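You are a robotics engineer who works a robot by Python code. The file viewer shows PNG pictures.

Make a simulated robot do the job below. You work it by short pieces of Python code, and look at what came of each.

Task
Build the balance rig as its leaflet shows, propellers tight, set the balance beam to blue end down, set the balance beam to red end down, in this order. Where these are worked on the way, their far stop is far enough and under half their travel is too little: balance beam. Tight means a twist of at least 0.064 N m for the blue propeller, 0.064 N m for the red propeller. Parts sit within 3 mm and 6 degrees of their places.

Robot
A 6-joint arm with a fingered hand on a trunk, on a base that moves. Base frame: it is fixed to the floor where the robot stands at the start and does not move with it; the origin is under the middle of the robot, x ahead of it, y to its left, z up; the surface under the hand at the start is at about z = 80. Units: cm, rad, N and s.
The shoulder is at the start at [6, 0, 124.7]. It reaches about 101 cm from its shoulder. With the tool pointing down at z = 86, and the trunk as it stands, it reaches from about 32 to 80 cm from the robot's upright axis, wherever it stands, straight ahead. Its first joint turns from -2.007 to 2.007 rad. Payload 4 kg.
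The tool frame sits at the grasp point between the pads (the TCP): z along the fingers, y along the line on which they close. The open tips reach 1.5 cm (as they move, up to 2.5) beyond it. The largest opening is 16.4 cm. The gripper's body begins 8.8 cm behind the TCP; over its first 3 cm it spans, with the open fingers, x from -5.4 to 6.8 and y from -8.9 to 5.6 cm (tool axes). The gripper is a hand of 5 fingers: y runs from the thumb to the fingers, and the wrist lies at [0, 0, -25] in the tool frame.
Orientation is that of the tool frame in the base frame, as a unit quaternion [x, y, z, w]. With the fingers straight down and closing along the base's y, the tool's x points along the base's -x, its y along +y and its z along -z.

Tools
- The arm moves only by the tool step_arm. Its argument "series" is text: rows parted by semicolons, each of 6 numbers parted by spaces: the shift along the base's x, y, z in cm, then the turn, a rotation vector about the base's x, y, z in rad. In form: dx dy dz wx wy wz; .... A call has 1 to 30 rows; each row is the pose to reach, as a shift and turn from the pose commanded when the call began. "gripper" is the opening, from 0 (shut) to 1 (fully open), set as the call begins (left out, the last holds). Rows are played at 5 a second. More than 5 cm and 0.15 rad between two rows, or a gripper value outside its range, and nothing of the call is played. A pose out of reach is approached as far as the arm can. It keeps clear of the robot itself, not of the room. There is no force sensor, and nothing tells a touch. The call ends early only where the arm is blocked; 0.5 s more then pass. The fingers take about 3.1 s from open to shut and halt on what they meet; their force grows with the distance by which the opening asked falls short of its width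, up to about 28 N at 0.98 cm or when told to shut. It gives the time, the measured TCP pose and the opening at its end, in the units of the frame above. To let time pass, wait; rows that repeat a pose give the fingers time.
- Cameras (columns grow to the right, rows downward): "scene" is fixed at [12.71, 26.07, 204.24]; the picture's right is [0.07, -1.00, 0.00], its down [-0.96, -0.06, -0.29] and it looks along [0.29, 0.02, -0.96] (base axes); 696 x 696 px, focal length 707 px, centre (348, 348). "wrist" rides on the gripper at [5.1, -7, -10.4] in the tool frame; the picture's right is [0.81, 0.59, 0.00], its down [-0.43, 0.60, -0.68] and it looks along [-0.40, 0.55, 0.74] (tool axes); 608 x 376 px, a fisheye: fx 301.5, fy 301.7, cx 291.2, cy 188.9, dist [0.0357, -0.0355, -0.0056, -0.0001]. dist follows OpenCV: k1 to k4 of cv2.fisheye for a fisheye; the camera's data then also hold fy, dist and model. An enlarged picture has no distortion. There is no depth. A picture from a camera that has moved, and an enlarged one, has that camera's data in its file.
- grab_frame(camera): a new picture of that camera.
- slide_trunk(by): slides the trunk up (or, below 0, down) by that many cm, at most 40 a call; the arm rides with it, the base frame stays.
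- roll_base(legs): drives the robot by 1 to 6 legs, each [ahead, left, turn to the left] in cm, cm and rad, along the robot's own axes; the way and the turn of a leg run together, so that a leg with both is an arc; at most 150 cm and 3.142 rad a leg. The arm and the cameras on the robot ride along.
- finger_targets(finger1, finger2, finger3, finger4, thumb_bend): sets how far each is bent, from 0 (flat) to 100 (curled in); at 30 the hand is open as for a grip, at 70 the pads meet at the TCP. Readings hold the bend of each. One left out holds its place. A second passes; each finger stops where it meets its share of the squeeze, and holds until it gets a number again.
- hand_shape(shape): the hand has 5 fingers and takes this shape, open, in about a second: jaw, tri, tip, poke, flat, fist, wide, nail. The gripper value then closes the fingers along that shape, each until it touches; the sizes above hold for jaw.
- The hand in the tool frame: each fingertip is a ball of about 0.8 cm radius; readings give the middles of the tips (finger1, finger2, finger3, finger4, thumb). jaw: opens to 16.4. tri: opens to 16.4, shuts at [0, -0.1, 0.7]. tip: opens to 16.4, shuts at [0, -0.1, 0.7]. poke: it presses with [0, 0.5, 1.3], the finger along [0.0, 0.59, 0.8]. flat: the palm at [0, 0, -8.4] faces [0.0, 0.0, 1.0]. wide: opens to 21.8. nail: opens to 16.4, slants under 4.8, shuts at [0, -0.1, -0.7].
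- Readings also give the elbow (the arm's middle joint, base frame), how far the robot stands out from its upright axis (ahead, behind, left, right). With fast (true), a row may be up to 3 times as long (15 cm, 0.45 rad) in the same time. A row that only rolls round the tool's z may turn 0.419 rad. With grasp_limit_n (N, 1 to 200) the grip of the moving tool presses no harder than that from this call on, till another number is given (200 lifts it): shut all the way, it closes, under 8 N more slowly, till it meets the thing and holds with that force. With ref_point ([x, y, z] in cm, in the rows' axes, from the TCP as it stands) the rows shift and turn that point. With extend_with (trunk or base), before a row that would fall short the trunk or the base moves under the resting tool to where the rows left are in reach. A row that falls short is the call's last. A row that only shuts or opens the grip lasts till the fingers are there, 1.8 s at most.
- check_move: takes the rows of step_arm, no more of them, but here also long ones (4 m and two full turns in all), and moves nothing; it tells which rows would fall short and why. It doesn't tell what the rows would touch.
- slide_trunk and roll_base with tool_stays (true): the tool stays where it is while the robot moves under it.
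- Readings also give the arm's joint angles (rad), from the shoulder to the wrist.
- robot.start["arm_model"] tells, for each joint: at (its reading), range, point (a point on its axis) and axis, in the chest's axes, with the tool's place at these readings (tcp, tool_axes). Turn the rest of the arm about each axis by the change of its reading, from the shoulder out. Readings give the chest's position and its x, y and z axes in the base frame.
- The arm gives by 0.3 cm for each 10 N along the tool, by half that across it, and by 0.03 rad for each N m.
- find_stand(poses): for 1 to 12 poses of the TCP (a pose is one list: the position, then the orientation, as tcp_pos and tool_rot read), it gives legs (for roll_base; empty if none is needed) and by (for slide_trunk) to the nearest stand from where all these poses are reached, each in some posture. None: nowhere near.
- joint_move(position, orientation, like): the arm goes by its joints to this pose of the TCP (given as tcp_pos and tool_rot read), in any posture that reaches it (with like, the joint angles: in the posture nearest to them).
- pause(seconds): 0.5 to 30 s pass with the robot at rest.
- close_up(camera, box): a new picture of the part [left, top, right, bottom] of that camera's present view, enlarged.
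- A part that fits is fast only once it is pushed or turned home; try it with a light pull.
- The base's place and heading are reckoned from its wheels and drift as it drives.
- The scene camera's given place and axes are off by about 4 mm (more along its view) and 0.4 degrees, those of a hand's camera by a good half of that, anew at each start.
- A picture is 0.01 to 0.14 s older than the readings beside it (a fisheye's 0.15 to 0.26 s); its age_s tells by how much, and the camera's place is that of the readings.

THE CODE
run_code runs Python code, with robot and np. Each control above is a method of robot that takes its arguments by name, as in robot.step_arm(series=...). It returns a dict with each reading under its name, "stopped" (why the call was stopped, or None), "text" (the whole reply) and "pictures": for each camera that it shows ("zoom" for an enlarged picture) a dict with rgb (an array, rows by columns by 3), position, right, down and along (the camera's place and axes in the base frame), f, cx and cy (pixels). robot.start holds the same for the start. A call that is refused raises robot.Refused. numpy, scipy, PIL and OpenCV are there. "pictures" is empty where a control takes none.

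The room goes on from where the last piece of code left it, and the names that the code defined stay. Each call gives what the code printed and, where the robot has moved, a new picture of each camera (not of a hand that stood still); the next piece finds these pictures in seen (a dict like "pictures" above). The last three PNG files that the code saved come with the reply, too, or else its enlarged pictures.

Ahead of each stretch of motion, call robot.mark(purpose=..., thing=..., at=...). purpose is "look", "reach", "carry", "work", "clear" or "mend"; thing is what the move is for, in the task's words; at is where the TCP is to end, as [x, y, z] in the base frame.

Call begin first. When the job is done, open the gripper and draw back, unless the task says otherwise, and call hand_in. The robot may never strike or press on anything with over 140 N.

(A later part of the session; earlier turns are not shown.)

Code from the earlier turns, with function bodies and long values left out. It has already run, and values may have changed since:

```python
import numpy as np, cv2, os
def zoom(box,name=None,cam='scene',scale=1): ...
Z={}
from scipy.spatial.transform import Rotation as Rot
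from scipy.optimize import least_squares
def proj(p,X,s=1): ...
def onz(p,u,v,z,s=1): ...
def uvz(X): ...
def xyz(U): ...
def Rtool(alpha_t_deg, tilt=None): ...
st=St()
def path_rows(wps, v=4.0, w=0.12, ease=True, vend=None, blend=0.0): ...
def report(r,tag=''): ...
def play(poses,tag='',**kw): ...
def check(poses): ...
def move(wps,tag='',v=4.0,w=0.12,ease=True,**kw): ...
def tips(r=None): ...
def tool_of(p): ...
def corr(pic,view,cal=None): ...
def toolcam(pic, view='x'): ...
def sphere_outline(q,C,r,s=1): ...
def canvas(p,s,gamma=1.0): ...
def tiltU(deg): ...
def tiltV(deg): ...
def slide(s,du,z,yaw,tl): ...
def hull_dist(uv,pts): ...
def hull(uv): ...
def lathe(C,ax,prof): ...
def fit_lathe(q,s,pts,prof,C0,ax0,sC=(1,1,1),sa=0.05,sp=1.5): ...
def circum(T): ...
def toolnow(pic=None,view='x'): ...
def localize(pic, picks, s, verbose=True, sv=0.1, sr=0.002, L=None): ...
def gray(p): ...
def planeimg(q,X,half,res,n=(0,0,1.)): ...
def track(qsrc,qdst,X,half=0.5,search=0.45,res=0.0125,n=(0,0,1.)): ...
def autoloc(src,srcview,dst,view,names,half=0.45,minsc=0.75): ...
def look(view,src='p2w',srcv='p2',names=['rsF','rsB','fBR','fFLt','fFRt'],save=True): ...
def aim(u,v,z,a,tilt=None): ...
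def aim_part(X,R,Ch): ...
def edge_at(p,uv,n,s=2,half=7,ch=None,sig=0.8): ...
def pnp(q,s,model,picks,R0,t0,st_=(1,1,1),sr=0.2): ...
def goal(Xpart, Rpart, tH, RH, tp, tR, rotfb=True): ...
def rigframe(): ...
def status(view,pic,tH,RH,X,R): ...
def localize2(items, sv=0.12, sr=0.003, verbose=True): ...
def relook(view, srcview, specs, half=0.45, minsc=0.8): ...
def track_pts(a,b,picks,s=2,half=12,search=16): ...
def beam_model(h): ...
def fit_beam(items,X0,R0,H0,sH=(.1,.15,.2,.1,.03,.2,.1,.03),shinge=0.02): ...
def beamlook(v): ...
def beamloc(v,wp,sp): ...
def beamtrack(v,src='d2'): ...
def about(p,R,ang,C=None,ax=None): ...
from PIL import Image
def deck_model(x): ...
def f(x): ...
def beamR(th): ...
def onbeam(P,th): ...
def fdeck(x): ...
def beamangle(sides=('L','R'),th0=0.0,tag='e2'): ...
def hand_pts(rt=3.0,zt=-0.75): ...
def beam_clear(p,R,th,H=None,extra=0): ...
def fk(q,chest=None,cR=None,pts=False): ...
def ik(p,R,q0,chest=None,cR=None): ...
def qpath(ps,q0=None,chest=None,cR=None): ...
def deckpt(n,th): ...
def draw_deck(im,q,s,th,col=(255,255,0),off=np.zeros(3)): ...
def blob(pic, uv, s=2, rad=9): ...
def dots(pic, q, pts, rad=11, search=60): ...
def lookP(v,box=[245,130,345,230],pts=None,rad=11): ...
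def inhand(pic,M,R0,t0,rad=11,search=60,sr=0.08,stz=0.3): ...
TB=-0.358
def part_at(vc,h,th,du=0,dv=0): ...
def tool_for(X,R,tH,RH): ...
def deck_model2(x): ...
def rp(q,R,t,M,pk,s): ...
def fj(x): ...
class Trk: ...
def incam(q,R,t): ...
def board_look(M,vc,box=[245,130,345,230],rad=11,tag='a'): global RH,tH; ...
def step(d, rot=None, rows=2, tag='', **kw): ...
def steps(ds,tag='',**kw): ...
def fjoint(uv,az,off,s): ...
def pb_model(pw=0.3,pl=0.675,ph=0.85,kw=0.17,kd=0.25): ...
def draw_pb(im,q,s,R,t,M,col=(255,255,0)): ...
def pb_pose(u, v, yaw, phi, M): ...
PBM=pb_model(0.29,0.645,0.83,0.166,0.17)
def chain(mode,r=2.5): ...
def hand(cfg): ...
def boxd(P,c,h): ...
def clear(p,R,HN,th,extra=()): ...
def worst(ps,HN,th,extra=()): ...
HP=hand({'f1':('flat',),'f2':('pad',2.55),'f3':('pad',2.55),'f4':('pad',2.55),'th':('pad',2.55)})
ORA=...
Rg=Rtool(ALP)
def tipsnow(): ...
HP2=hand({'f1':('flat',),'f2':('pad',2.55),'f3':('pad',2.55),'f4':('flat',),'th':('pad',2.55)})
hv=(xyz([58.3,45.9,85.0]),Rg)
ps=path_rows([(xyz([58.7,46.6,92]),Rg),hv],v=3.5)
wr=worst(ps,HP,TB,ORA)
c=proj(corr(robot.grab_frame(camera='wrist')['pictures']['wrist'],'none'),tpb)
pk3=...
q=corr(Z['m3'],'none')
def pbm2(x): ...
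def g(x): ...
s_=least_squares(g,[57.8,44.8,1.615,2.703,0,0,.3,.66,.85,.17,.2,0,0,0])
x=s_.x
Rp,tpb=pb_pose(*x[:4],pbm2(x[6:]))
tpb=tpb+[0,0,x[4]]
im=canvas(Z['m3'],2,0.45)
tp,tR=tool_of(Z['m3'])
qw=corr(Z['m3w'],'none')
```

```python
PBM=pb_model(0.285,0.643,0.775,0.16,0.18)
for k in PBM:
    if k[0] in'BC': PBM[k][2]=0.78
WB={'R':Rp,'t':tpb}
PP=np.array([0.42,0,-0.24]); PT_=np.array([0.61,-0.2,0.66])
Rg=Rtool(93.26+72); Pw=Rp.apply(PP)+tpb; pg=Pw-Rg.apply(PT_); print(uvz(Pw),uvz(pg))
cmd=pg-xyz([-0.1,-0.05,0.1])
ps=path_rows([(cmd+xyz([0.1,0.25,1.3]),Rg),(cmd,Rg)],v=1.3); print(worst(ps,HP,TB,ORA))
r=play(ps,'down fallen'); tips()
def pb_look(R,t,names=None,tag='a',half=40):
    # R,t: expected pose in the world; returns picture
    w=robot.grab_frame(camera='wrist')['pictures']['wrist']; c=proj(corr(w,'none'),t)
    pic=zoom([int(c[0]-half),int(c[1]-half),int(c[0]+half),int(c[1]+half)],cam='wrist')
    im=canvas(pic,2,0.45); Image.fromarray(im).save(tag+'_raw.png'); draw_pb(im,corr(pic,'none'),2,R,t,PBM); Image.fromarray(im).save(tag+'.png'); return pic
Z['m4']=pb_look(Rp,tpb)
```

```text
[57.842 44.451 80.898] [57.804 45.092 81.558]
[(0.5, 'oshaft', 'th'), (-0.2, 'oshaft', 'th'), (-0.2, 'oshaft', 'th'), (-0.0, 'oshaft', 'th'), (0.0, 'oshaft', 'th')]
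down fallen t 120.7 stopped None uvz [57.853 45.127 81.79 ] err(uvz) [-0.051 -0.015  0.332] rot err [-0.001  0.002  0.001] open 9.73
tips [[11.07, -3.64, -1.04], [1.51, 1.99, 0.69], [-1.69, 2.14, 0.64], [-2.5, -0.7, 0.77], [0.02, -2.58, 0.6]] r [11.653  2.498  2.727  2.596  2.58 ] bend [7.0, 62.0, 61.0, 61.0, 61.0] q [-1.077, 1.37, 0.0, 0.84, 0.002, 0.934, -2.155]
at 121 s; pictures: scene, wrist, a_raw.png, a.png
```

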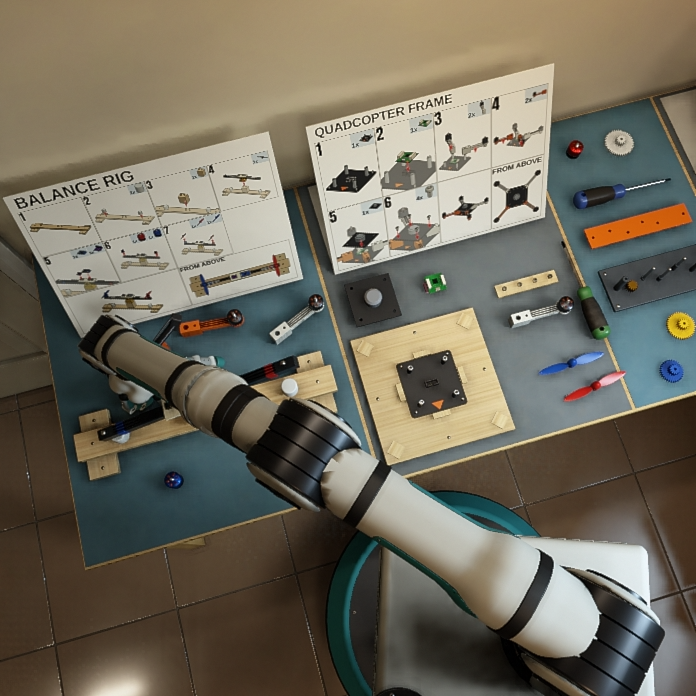

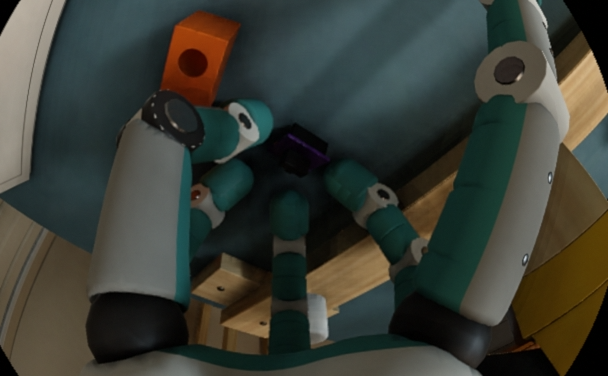

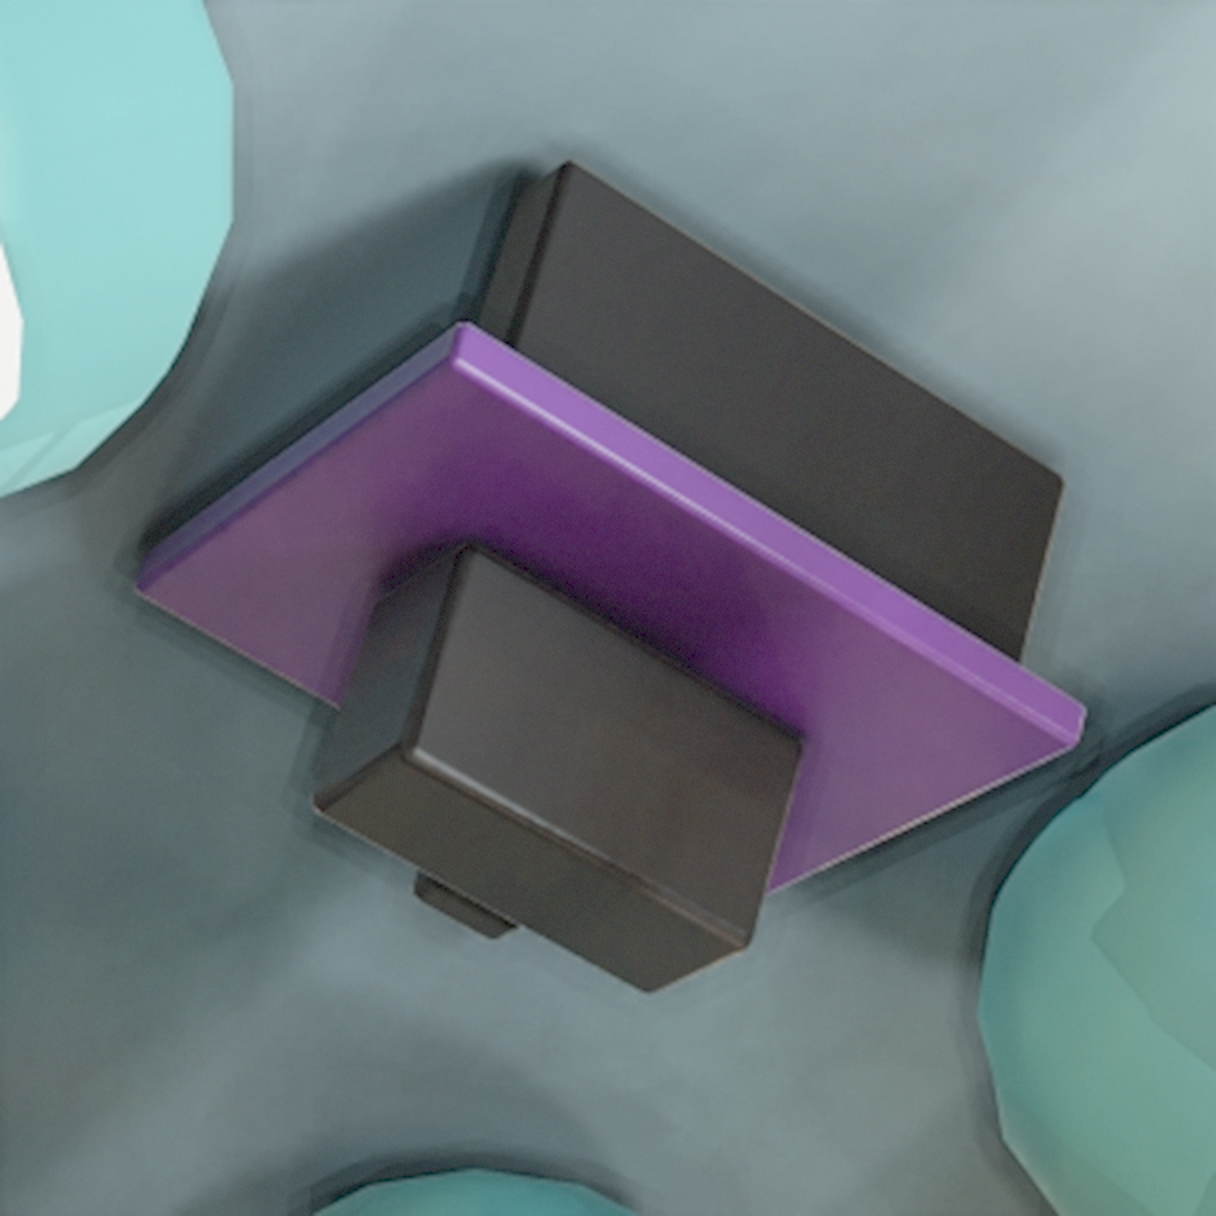

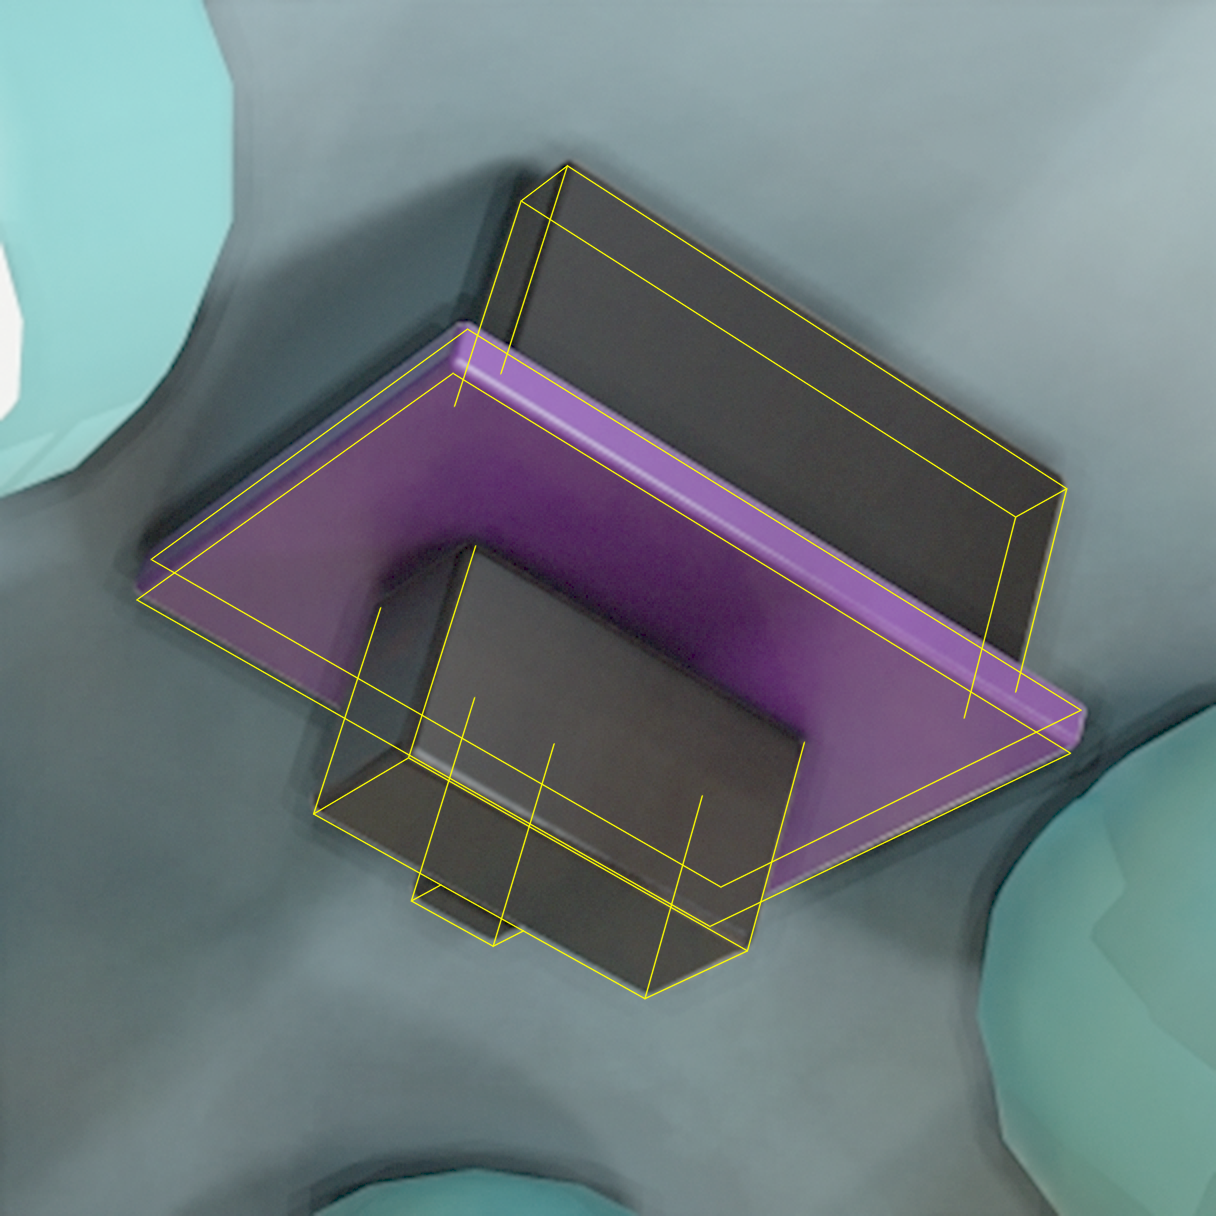

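```python
def pb_fit(pic,pk,R0,t0,sr=(0.02,0.02,0.05),s=2):
    # pose of the board in the tool frame
    q=toolcam(pic)
    def g(x): return np.r_[rp(q,R0*Rot.from_rotvec(x[3:]),t0+x[:3],PBM,pk,s)/2,x[:3]/1.0,x[3:]/np.array(sr)]
    r=least_squares(g,np.zeros(6),x_scale=[1,1,1,.1,.1,.1],loss='soft_l1'); R=R0*Rot.from_rotvec(r.x[3:]); t=t0+r.x[:3]
    print('fit shift',r.x[:3],'rot',r.x[3:],'res',np.abs(r.fun[:-6]*2).max().round(1),'sd',np.sqrt(np.diag(np.linalg.inv(r.jac.T@r.jac))).round(3)); return R,t
tp,tR=tool_of(Z['m4'])
pk4={'CR':(568,160),'CL':(1064,481),'DR':(464,321),'dR':(457,363),'DL':(1088,706),'dL':(1079,743),'aR':(134,591),'ER':(411,751),'EL':(750,944),'GR':(312,805),'GL':(648,993),'FR':(414,893),'FL':(498,940)}
RB,tB=pb_fit(Z['m4'],pk4,tR.inv()*Rp,tR.inv().apply(tpb-tp),sr=(0.005,0.005,0.01))
def balls(r=2.08,z=0.66): return np.array([[0,-r,z],[r*np.cos(np.radians(54)),r*np.sin(np.radians(54)),z]])
print('ball centres in board frame',RB.inv().apply(balls()-tB))
low=(tR*RB).apply(np.array(list(PBM.values())))[:,2].min()+tR.apply(tB)[2]; print('TCP over table',-low,'tool-cmd',uvz(tp-st.p))
```

```text
fit shift [ 0.035 -0.038 -0.032] rot [ 0.002 -0.001  0.001] res 6.3 sd [0.013 0.019 0.029 0.003 0.004 0.004]
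ball centres in board frame [[ 0.259 -2.053 -0.338]
 [ 0.28   1.903 -0.361]]
TCP over table 1.5307525981597485 tool-cmd [-0.005  0.098  0.159]
at 121 s; pictures: none, as the robot has not moved
```

```python
r=play([(st.p+xyz([-0.04,-0.13,-0.10]),st.R)],'adjust')
PT=Trk([(Z['m4'],{n:PBM[n] for n in('CR','CL','DR','DL','aR','ER','EL','GR','GL')})],RB,tB)
RB,tB=PT.look(RB,tB,half=0.2,search=0.5,sr=0.005)
print('ball centres in board frame',RB.inv().apply(balls()-tB))
low=(st.R*RB).apply(np.array(list(PBM.values())))[:,2].min()+st.R.apply(tB)[2]; print('TCP over table',-low); tips()
im=canvas(PT.pics[0],1.5,0.45); draw_pb(im,toolcam(PT.pics[0]),1.5,RB,tB,PBM); Image.fromarray(im).save('a.png')
```

```text
adjust t 121.4 stopped None uvz [57.947 45.093 81.61 ] err(uvz) [0.084 0.081 0.252] rot err [-0.     0.004  0.001] open 9.73
trk {'CR': 0.5, 'CL': 0.2, 'DR': 0.5, 'DL': 0.3, 'aR': 0.5, 'ER': 0.5, 'EL': 0.3, 'GR': 0.1, 'GL': 0.3} shift [-0.13   0.048 -0.063] rot [0.001 0.001 0.002]
ball centres in board frame [[ 0.385 -2.102 -0.272]
 [ 0.414  1.854 -0.3  ]]
TCP over table 1.5412363377117657
tips [[11.07, -3.64, -1.04], [1.44, 2.17, 0.72], [-1.69, 2.14, 0.64], [-2.5, -0.7, 0.77], [0.02, -2.58, 0.6]] r [11.653  2.604  2.727  2.596  2.58 ] bend [7.0, 61.0, 61.0, 61.0, 61.0] q [-1.073, 1.368, 0.0, 0.845, 0.003, 0.932, -2.157]
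at 121 s; pictures: scene, wrist, a.png
```

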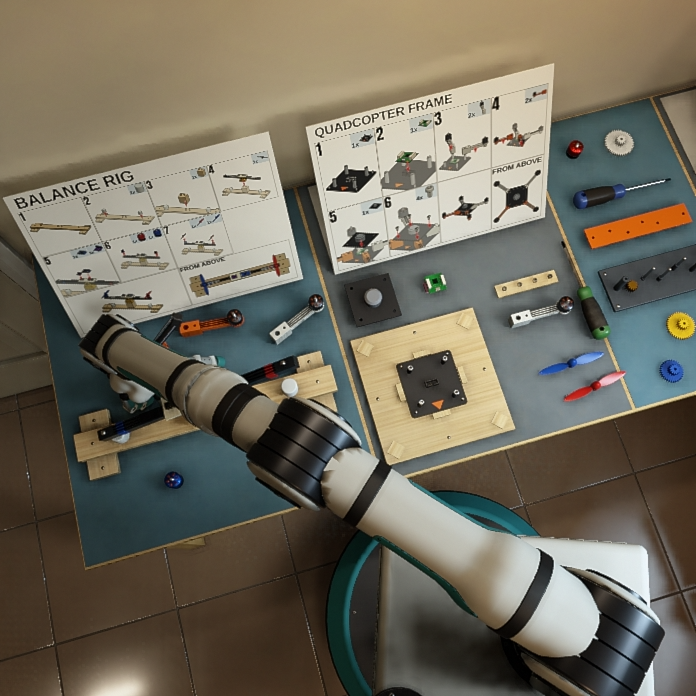

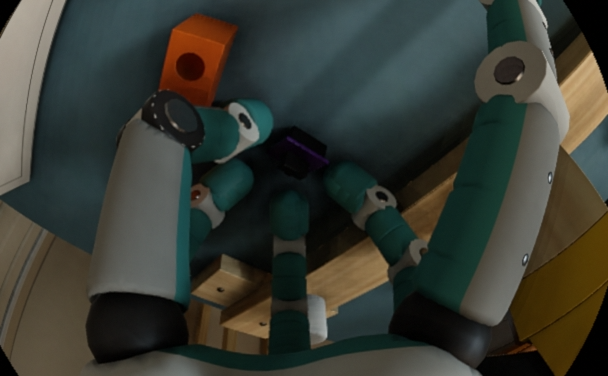

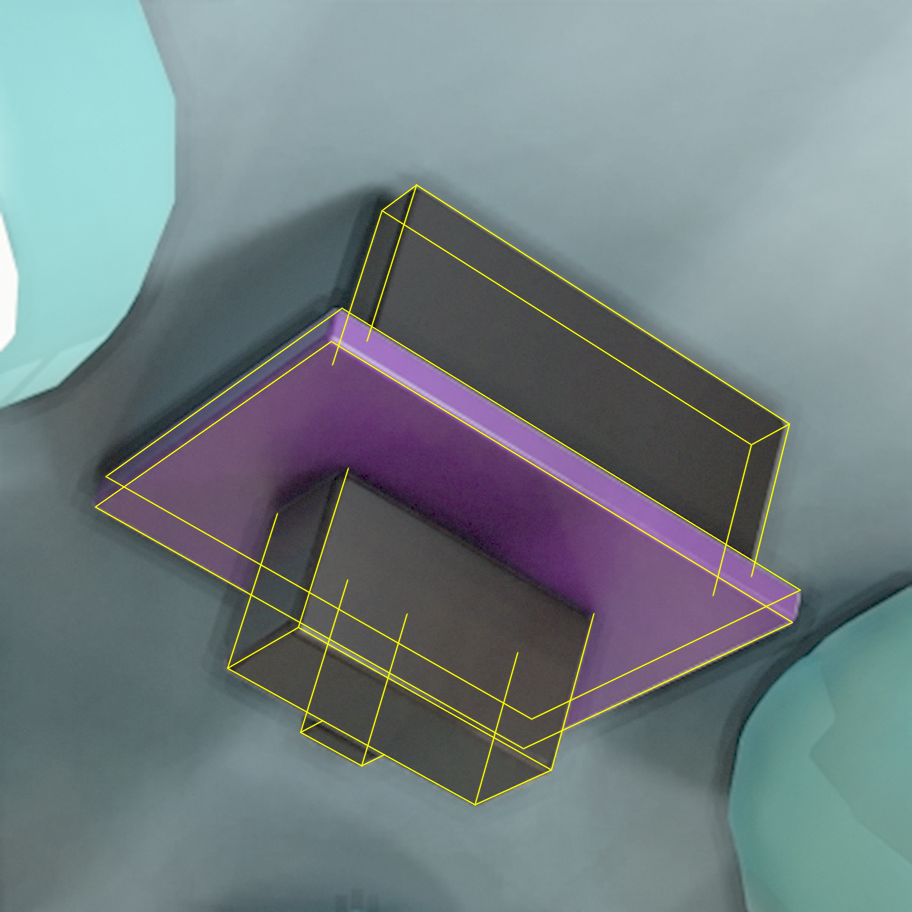

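```python
r=robot.finger_targets(finger2=64.7,thumb_bend=64.7); report(r,'pinch'); tips()
RB,tB=PT.look(RB,tB,half=0.2,search=0.5,sr=0.03)
T=np.array(r['fingertips'])[[4,1]]; print('ball centres in board frame',RB.inv().apply(T-tB))
im=canvas(PT.pics[0],1.5,0.45); draw_pb(im,toolcam(PT.pics[0]),1.5,RB,tB,PBM); Image.fromarray(im).save('a.png')
```

```text
pinch t 122.7 stopped None uvz [57.758 44.98  81.59 ] err(uvz) [-0.105 -0.032  0.232] rot err [-0.     0.     0.001] open 9.84
tips [[11.07, -3.64, -1.04], [1.3, 1.81, 0.57], [-1.56, 2.09, 0.68], [-2.54, -0.88, 0.59], [0.06, -1.81, 0.53]] r [11.653  2.228  2.608  2.688  1.811] bend [7.0, 63.0, 61.0, 61.0, 64.0] q [-1.075, 1.367, 0.0, 0.852, 0.0, 0.925, -2.154]
trk {'CR': 0.9, 'CL': 0.4, 'ER': 0.3, 'EL': 0.3, 'GR': 0.2, 'GL': 0.8} shift [-0.063 -0.112 -0.121] rot [-0.03  -0.001  0.037]
ball centres in board frame [[ 0.421 -1.724 -0.334]
 [ 0.625  2.094 -0.183]]
at 123 s; pictures: scene, wrist, a.png
```

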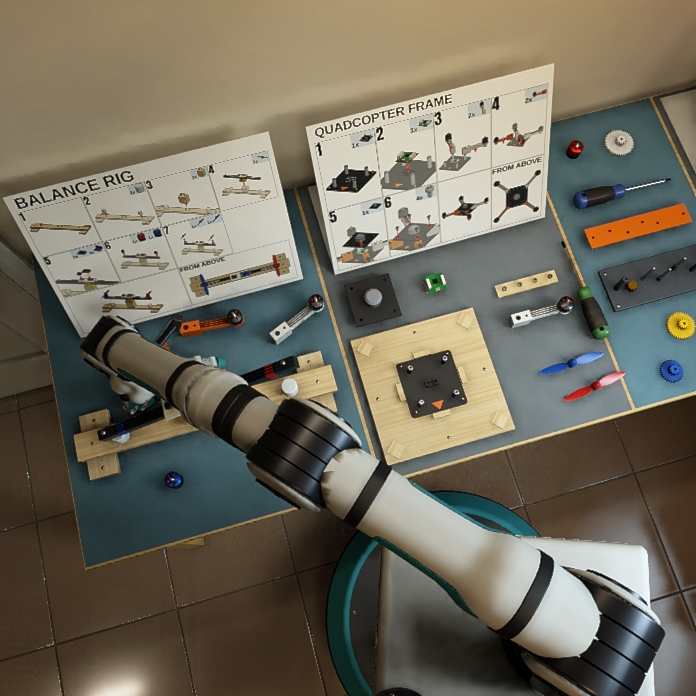

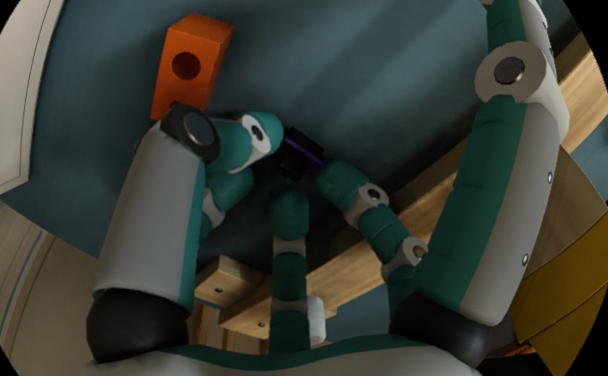

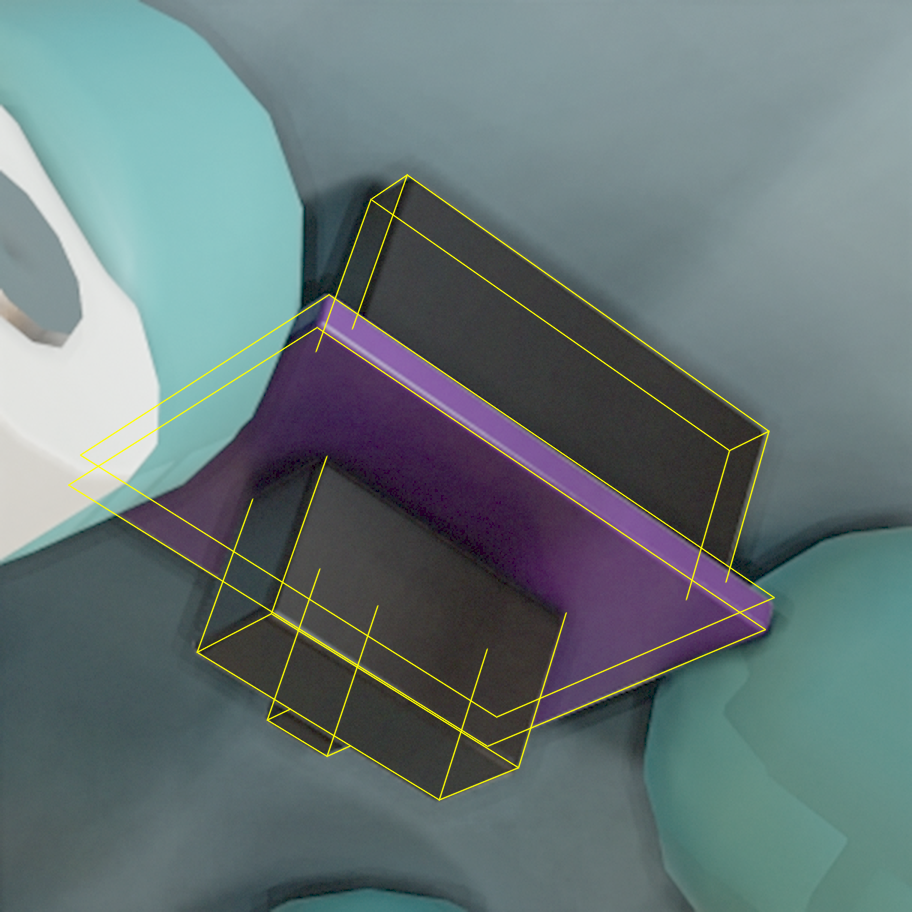

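```python
r=move([(st.p+xyz([0.05,0.15,1.2]),st.R),(st.p+xyz([0.3,0.7,3.4]),st.R)],'lift',v=1.0); tips()
RB,tB=PT.look(RB,tB,half=0.2,search=0.5,sr=0.03)
T=np.array(r['fingertips'])[[4,1]]; print('ball centres in board frame',RB.inv().apply(T-tB))
im=canvas(PT.pics[0],1.5,0.45); draw_pb(im,toolcam(PT.pics[0]),1.5,RB,tB,PBM); Image.fromarray(im).save('a.png')
```

```text
lift t 124.9 stopped None uvz [58.042 45.686 84.88 ] err(uvz) [-0.122 -0.026  0.122] rot err [-0.003  0.001  0.001] open 9.82
tips [[11.07, -3.64, -1.04], [1.14, 1.74, 0.74], [-1.56, 2.14, 0.71], [-2.54, -0.88, 0.59], [0.02, -2.07, 0.64]] r [11.653  2.08   2.648  2.688  2.07 ] bend [7.0, 64.0, 61.0, 61.0, 64.0] q [-1.079, 1.318, 0.0, 0.855, 0.002, 0.97, -2.15]
trk {} shift [0. 0. 0.] rot [0. 0. 0.]
ball centres in board frame [[ 0.398 -1.986 -0.222]
 [ 0.427  1.985 -0.091]]
at 125 s; pictures: scene, wrist, a.png
```

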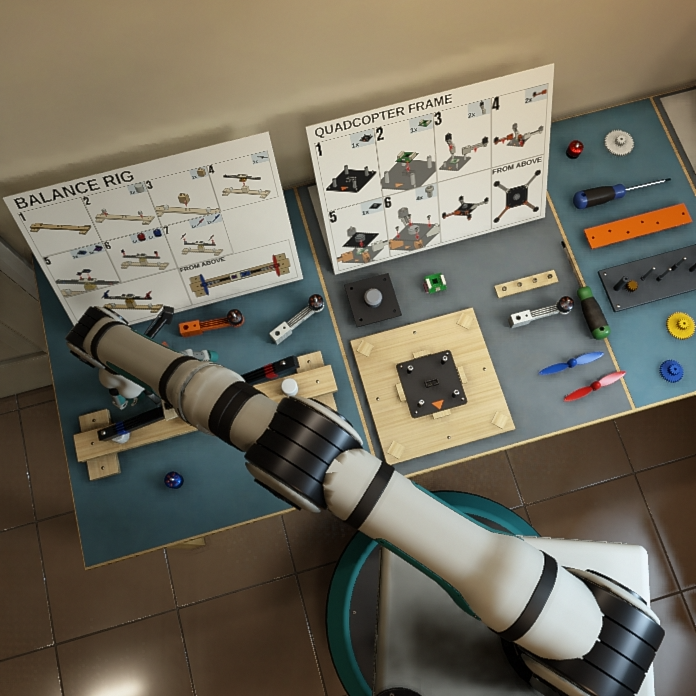

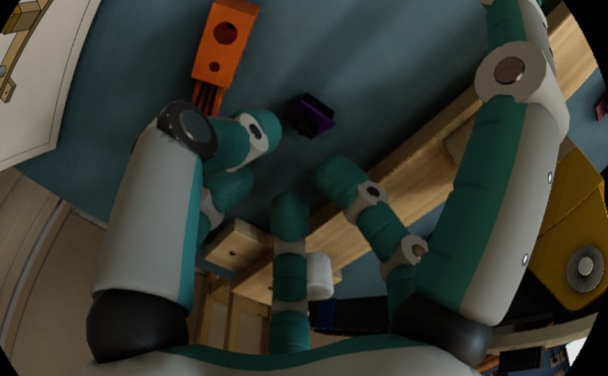

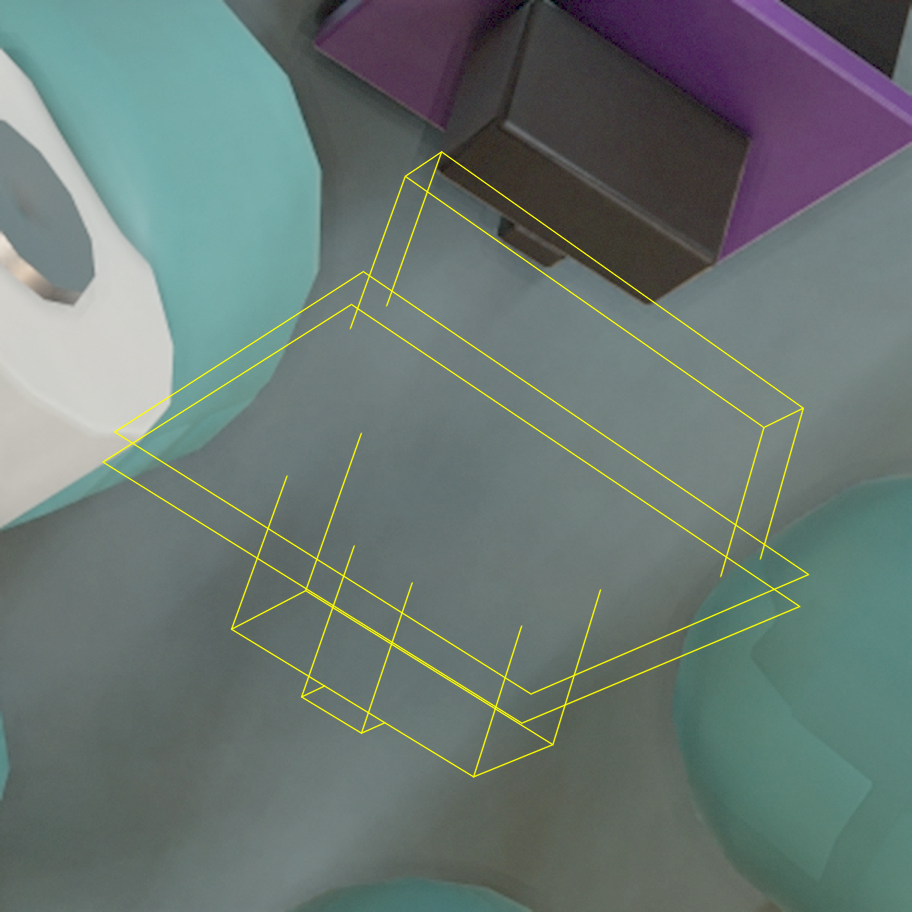

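```python
tp,tR=toolnow(); 
PT3=Trk([(Z['m3'],{n:PBM[n] for n in('CR','CL','DR','DL','aR','aL','ER','EL','GR','GL')})],tool_of(Z['m3'])[1].inv()*Rp,tool_of(Z['m3'])[1].inv().apply(tpb-tool_of(Z['m3'])[0]))
RB,tB=PT3.look(tR.inv()*Rp,tR.inv().apply(tpb-tp),half=0.2,search=0.6,sr=0.03)
Rn=tR*RB; tn=tp+tR.apply(tB); ax=uvz(Rn.apply([0,1,0.])); print(uvz(tn),np.degrees(np.arctan2(ax[1],ax[0])),ax, uvz(tp-st.p))
im=canvas(PT3.pics[0],1.5,0.45); draw_pb(im,toolcam(PT3.pics[0]),1.5,RB,tB,PBM); Image.fromarray(im).save('a.png')
```

```text
trk {'CR': 0.1, 'CL': 0.3, 'DR': 0.5, 'DL': 0.4, 'aR': 2.1, 'aL': 5.0, 'ER': 0.0, 'EL': 4.1, 'GR': 0.7, 'GL': 0.3} shift [ 0.033  0.181 -0.066] rot [-0.01   0.004 -0.002]
[57.646 44.708 80.569] -176.89345458699316 [-0.998 -0.054  0.01 ] [-0.016  0.049  0.024]
at 125 s; pictures: a.png
```

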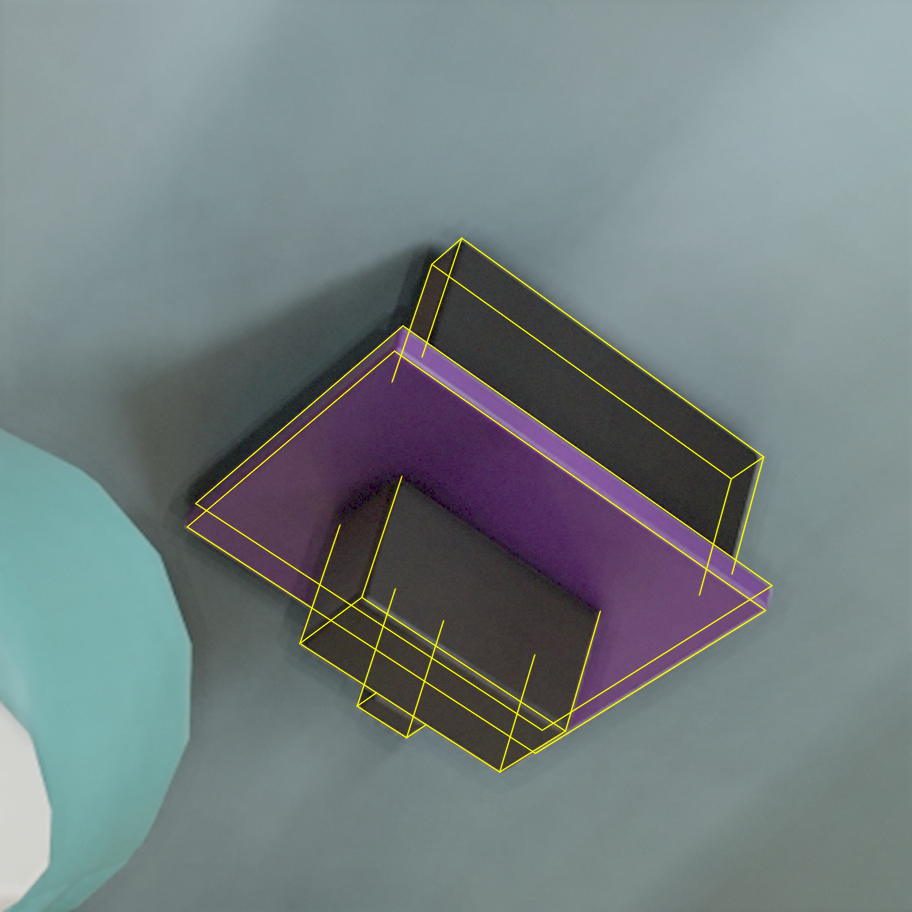

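```python
r=robot.finger_targets(finger2=61,thumb_bend=61); report(r,'reopen')
cmd=xyz([57.66,44.98,81.44])
r=move([(cmd+xyz([0.05,0.15,1.3]),Rg),(cmd,Rg)],'down fallen',v=1.3,grasp_limit_n=15); tips()
tp,tR=toolnow()
RB,tB=PT.look(tR.inv()*Rn,tR.inv().apply(tn-tp),half=0.2,search=0.5,sr=0.005)
print('ball centres in board frame',RB.inv().apply(balls(2.0)-tB))
low=(st.R*RB).apply(np.array(list(PBM.values())))[:,2].min()+st.R.apply(tB)[2]; print('TCP over table',-low)
```

```text
reopen t 125.8 stopped None uvz [58.051 45.682 84.87 ] err(uvz) [-0.112 -0.029  0.112] rot err [-0.001  0.002  0.001] open 9.75
down fallen t 127.3 stopped None uvz [57.752 44.961 81.77 ] err(uvz) [ 0.092 -0.019  0.33 ] rot err [-0.     0.004  0.001] open 9.75
tips [[11.07, -3.64, -1.04], [1.49, 1.86, 0.57], [-1.56, 2.14, 0.71], [-2.54, -0.88, 0.59], [-0.05, -2.62, 0.6]] r [11.653  2.383  2.648  2.688  2.62 ] bend [7.0, 63.0, 61.0, 61.0, 61.0] q [-1.075, 1.358, 0.0, 0.859, 0.003, 0.925, -2.155]
trk {'CR': 0.3, 'CL': 0.0, 'DR': 0.1, 'DL': 0.6, 'aR': 0.4, 'ER': 0.2, 'EL': 0.6, 'GR': 0.2, 'GL': 0.5} shift [ 0.022 -0.068  0.088] rot [ 0.011 -0.006  0.006]
ball centres in board frame [[ 0.447 -1.952 -0.384]
 [ 0.483  1.852 -0.402]]
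TCP over table 1.6637182782110247
at 127 s; pictures: scene, wrist, 381_zoom.png
```

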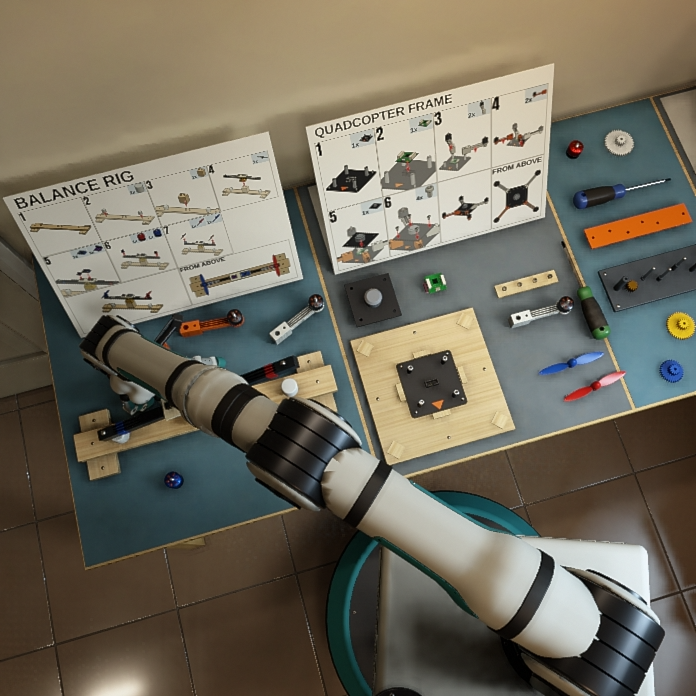

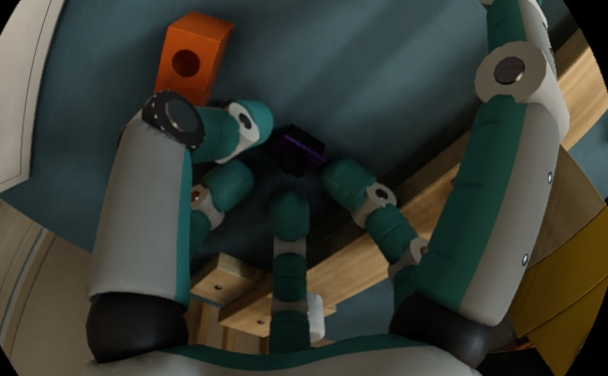

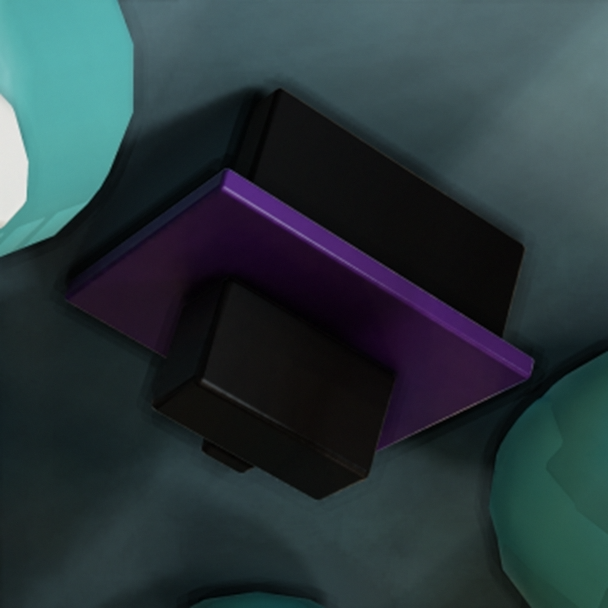

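```python
r=play([(st.p+xyz([0,0.0,-0.2]),st.R)],'sink'); tips()
RB,tB=PT.look(RB,tB,half=0.2,search=0.5,sr=0.005)
print('ball centres in board frame',RB.inv().apply(balls(2.0)-tB))
low=(st.R*RB).apply(np.array(list(PBM.values())))[:,2].min()+st.R.apply(tB)[2]; print('TCP over table',-low)
Z['m5']=zoom([430,100,608,278],cam='wrist'); Image.fromarray(canvas(Z['m5'],1.5,0.5)).save('a.png')
```

```text
sink t 127.9 stopped None uvz [57.982 45.102 81.83 ] err(uvz) [0.322 0.122 0.59 ] rot err [-0.003  0.005  0.007] open 9.75
tips [[11.07, -3.64, -1.04], [1.58, 2.2, 0.72], [-1.56, 2.14, 0.71], [-2.54, -0.88, 0.59], [-0.05, -2.62, 0.6]] r [11.653  2.709  2.648  2.688  2.62 ] bend [7.0, 60.0, 61.0, 61.0, 61.0] q [-1.073, 1.367, 0.0, 0.845, 0.005, 0.934, -2.161]
trk {'CR': 0.2, 'CL': 0.2, 'DR': 0.1, 'DL': 0.2, 'aR': 0.2, 'ER': 0.5, 'EL': 0.1, 'GR': 0.4, 'GL': 0.1} shift [ 0.05   0.173 -0.001] rot [-0.001  0.001  0.003]
ball centres in board frame [[ 0.392 -2.126 -0.386]
 [ 0.438  1.678 -0.398]]
TCP over table 1.6423826701992708
at 128 s; pictures: scene, wrist, a.png
```

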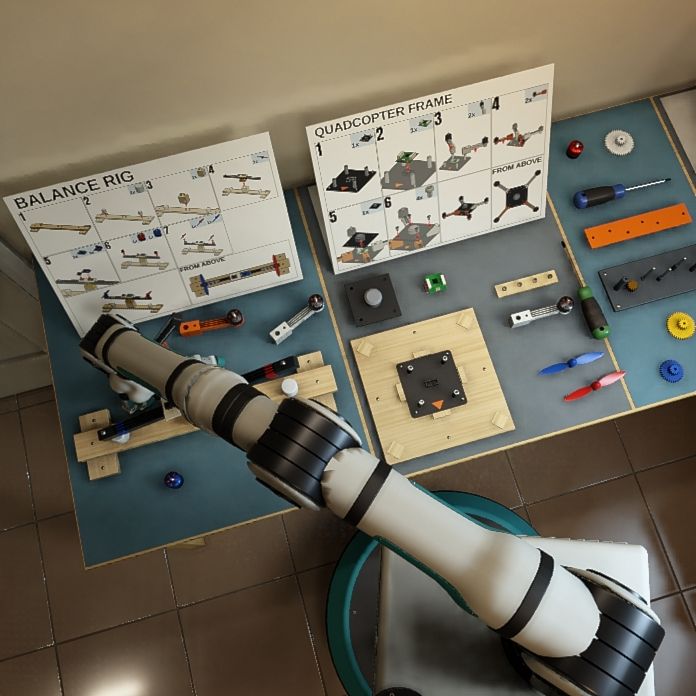

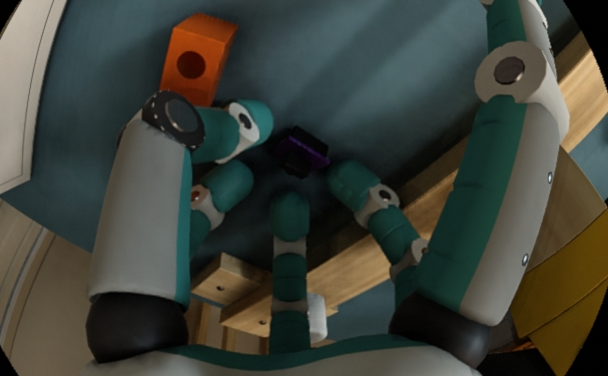

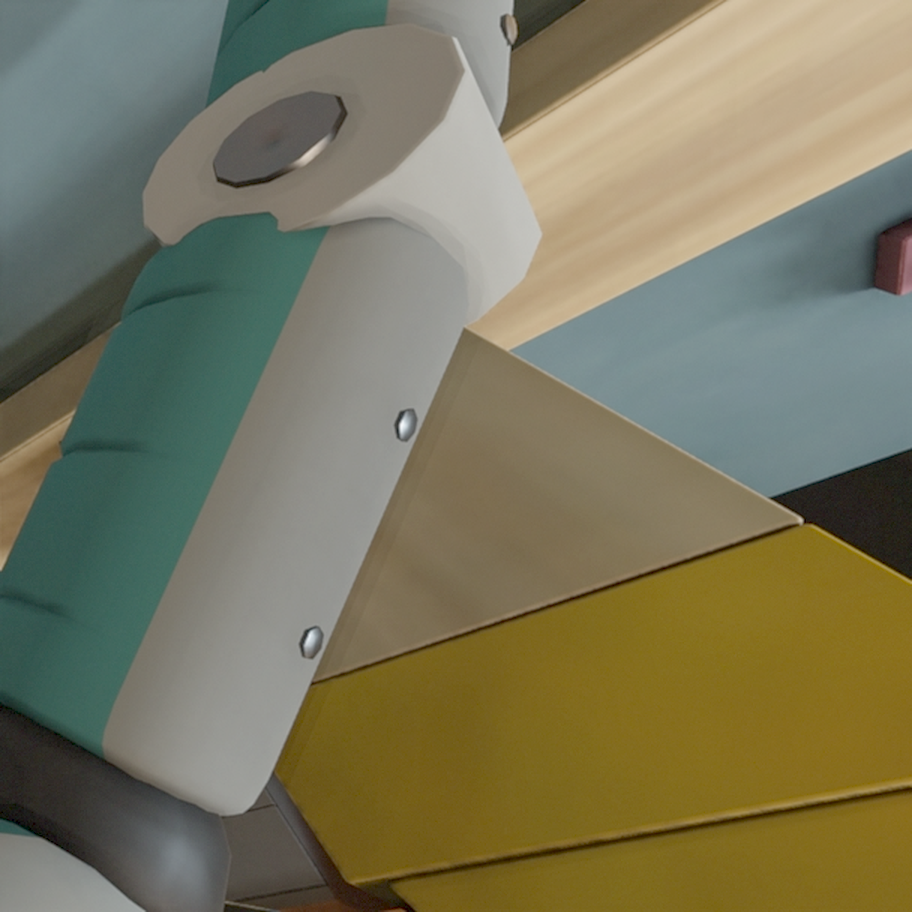

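```python
r=robot.finger_targets(finger2=67,thumb_bend=67); report(r,'pinch'); tips()
r=move([(xyz([57.75,46.4,81.5]),st.R)],'drag',v=0.8); tips()
RB,tB=PT.look(RB,tB,half=0.2,search=0.6,sr=0.03)
T=np.array(r['fingertips'])[[4,1]]; print('ball centres in board frame',RB.inv().apply(T-tB))
low=(st.R*RB).apply(np.array(list(PBM.values())))[:,2].min()+st.R.apply(tB)[2]; print('TCP over lowest point',-low)
im=canvas(PT.pics[0],1.5,0.45); draw_pb(im,toolcam(PT.pics[0]),1.5,RB,tB,PBM); Image.fromarray(im).save('a.png')
```

```text
pinch t 128.8 stopped None uvz [57.982 45.102 81.83 ] err(uvz) [0.322 0.122 0.59 ] rot err [-0.     0.009  0.004] open 9.91
tips [[11.07, -3.64, -1.04], [1.58, 2.2, 0.72], [-1.56, 2.14, 0.71], [-2.54, -0.88, 0.59], [-0.04, -1.43, 0.69]] r [11.653  2.709  2.648  2.688  1.431] bend [7.0, 60.0, 61.0, 61.0, 67.0] q [-1.073, 1.367, 0.0, 0.843, 0.005, 0.934, -2.161]
drag t 130.1 stopped None uvz [57.939 46.349 81.77 ] err(uvz) [ 0.189 -0.051  0.27 ] rot err [-0.003  0.005  0.007] open 9.91
tips [[11.07, -3.64, -1.04], [1.8, 2.15, 0.65], [-1.56, 2.14, 0.71], [-2.54, -0.88, 0.59], [-0.04, -1.43, 0.69]] r [11.653  2.804  2.648  2.688  1.431] bend [7.0, 60.0, 61.0, 61.0, 67.0] q [-1.087, 1.401, 0.0, 0.771, 0.003, 0.97, -2.149]
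trk {'CR': 0.0, 'CL': 0.0} shift [ 4.569 -2.278 -3.623] rot [ 0.042  0.002 -0.107]
ball centres in board frame [[-4.439  0.343  3.135]
 [-4.226  4.362  3.205]]
TCP over lowest point -3.6578553812175514
at 130 s; pictures: scene, wrist, a.png
```

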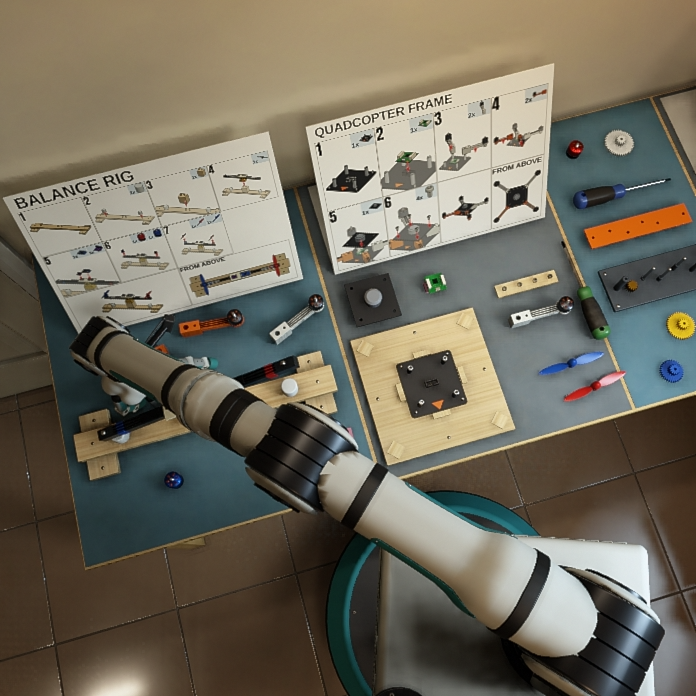

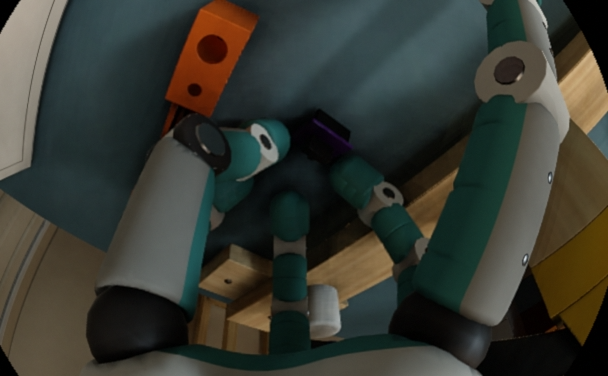

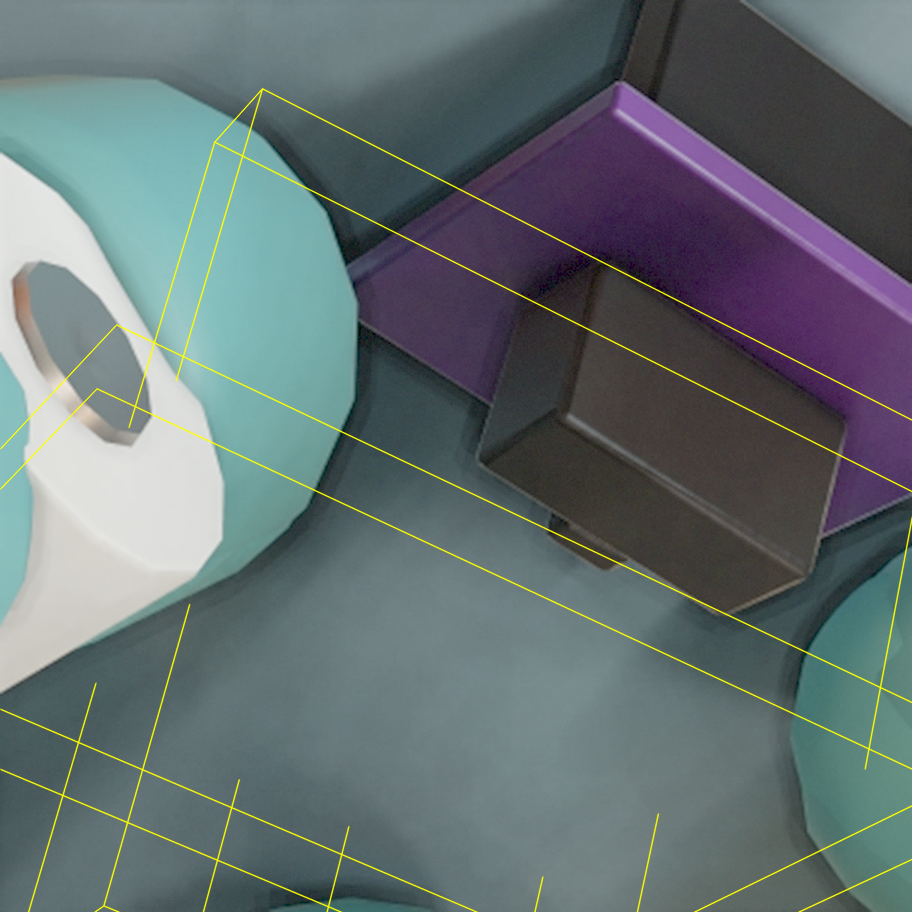

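```python
Z['m6']=zoom([285,95,385,195],cam='wrist'); Image.fromarray(canvas(Z['m6'],2,0.45)).save('a.png')
Z['m6w']=zoom([300,120,480,300],cam='wrist'); Image.fromarray(canvas(Z['m6w'],1.8,0.45)).save('b.png')
Z['m6s']=zoom([90,360,190,460]); Image.fromarray(canvas(Z['m6s'],1.6,0.6)).save('c.png')
tipsnow(); print(st.last['text'])
```

```text
tips r [11.7   2.84  2.78  2.64  1.3 ] z [-1.2  0.5  0.4  0.4  0.5]
time: 130.1
tcp_pos: [39.0, 63.12, 81.77]
tool_rot: [0.739, -0.674, 0.0, 0.003]
opening: 9.91
shape: fingers
bend: [7.0, 60.0, 61.0, 61.0, 67.0]
fingertips: [[11.07, -3.64, -1.04], [1.8, 2.15, 0.65], [-1.56, 2.14, 0.71], [-2.54, -0.88, 0.59], [-0.04, -1.43, 0.69]]
joint angles: [-1.087, 1.401, 0.0, 0.771, 0.003, 0.97, -2.149]
elbow: [22.26, 31.6, 126.59]
joints allow a turn about the tool's z of: [5.061, -0.873]
trunk travel left (down, up): [-77.5, 21.5]
robot x, y, heading: [-0.07, 0.05, 0.0]
stands out: [49.1, 30.8, 70.0, 30.8]
chest position: [0.14, 0.45, 124.6]
chest axes: [[1.0, 0.0, -0.0014], [0.0, 1.0, -0.0033], [0.0014, 0.0033, 1.0]]
at 130 s; pictures: scene, wrist, a.png, b.png, c.png
```

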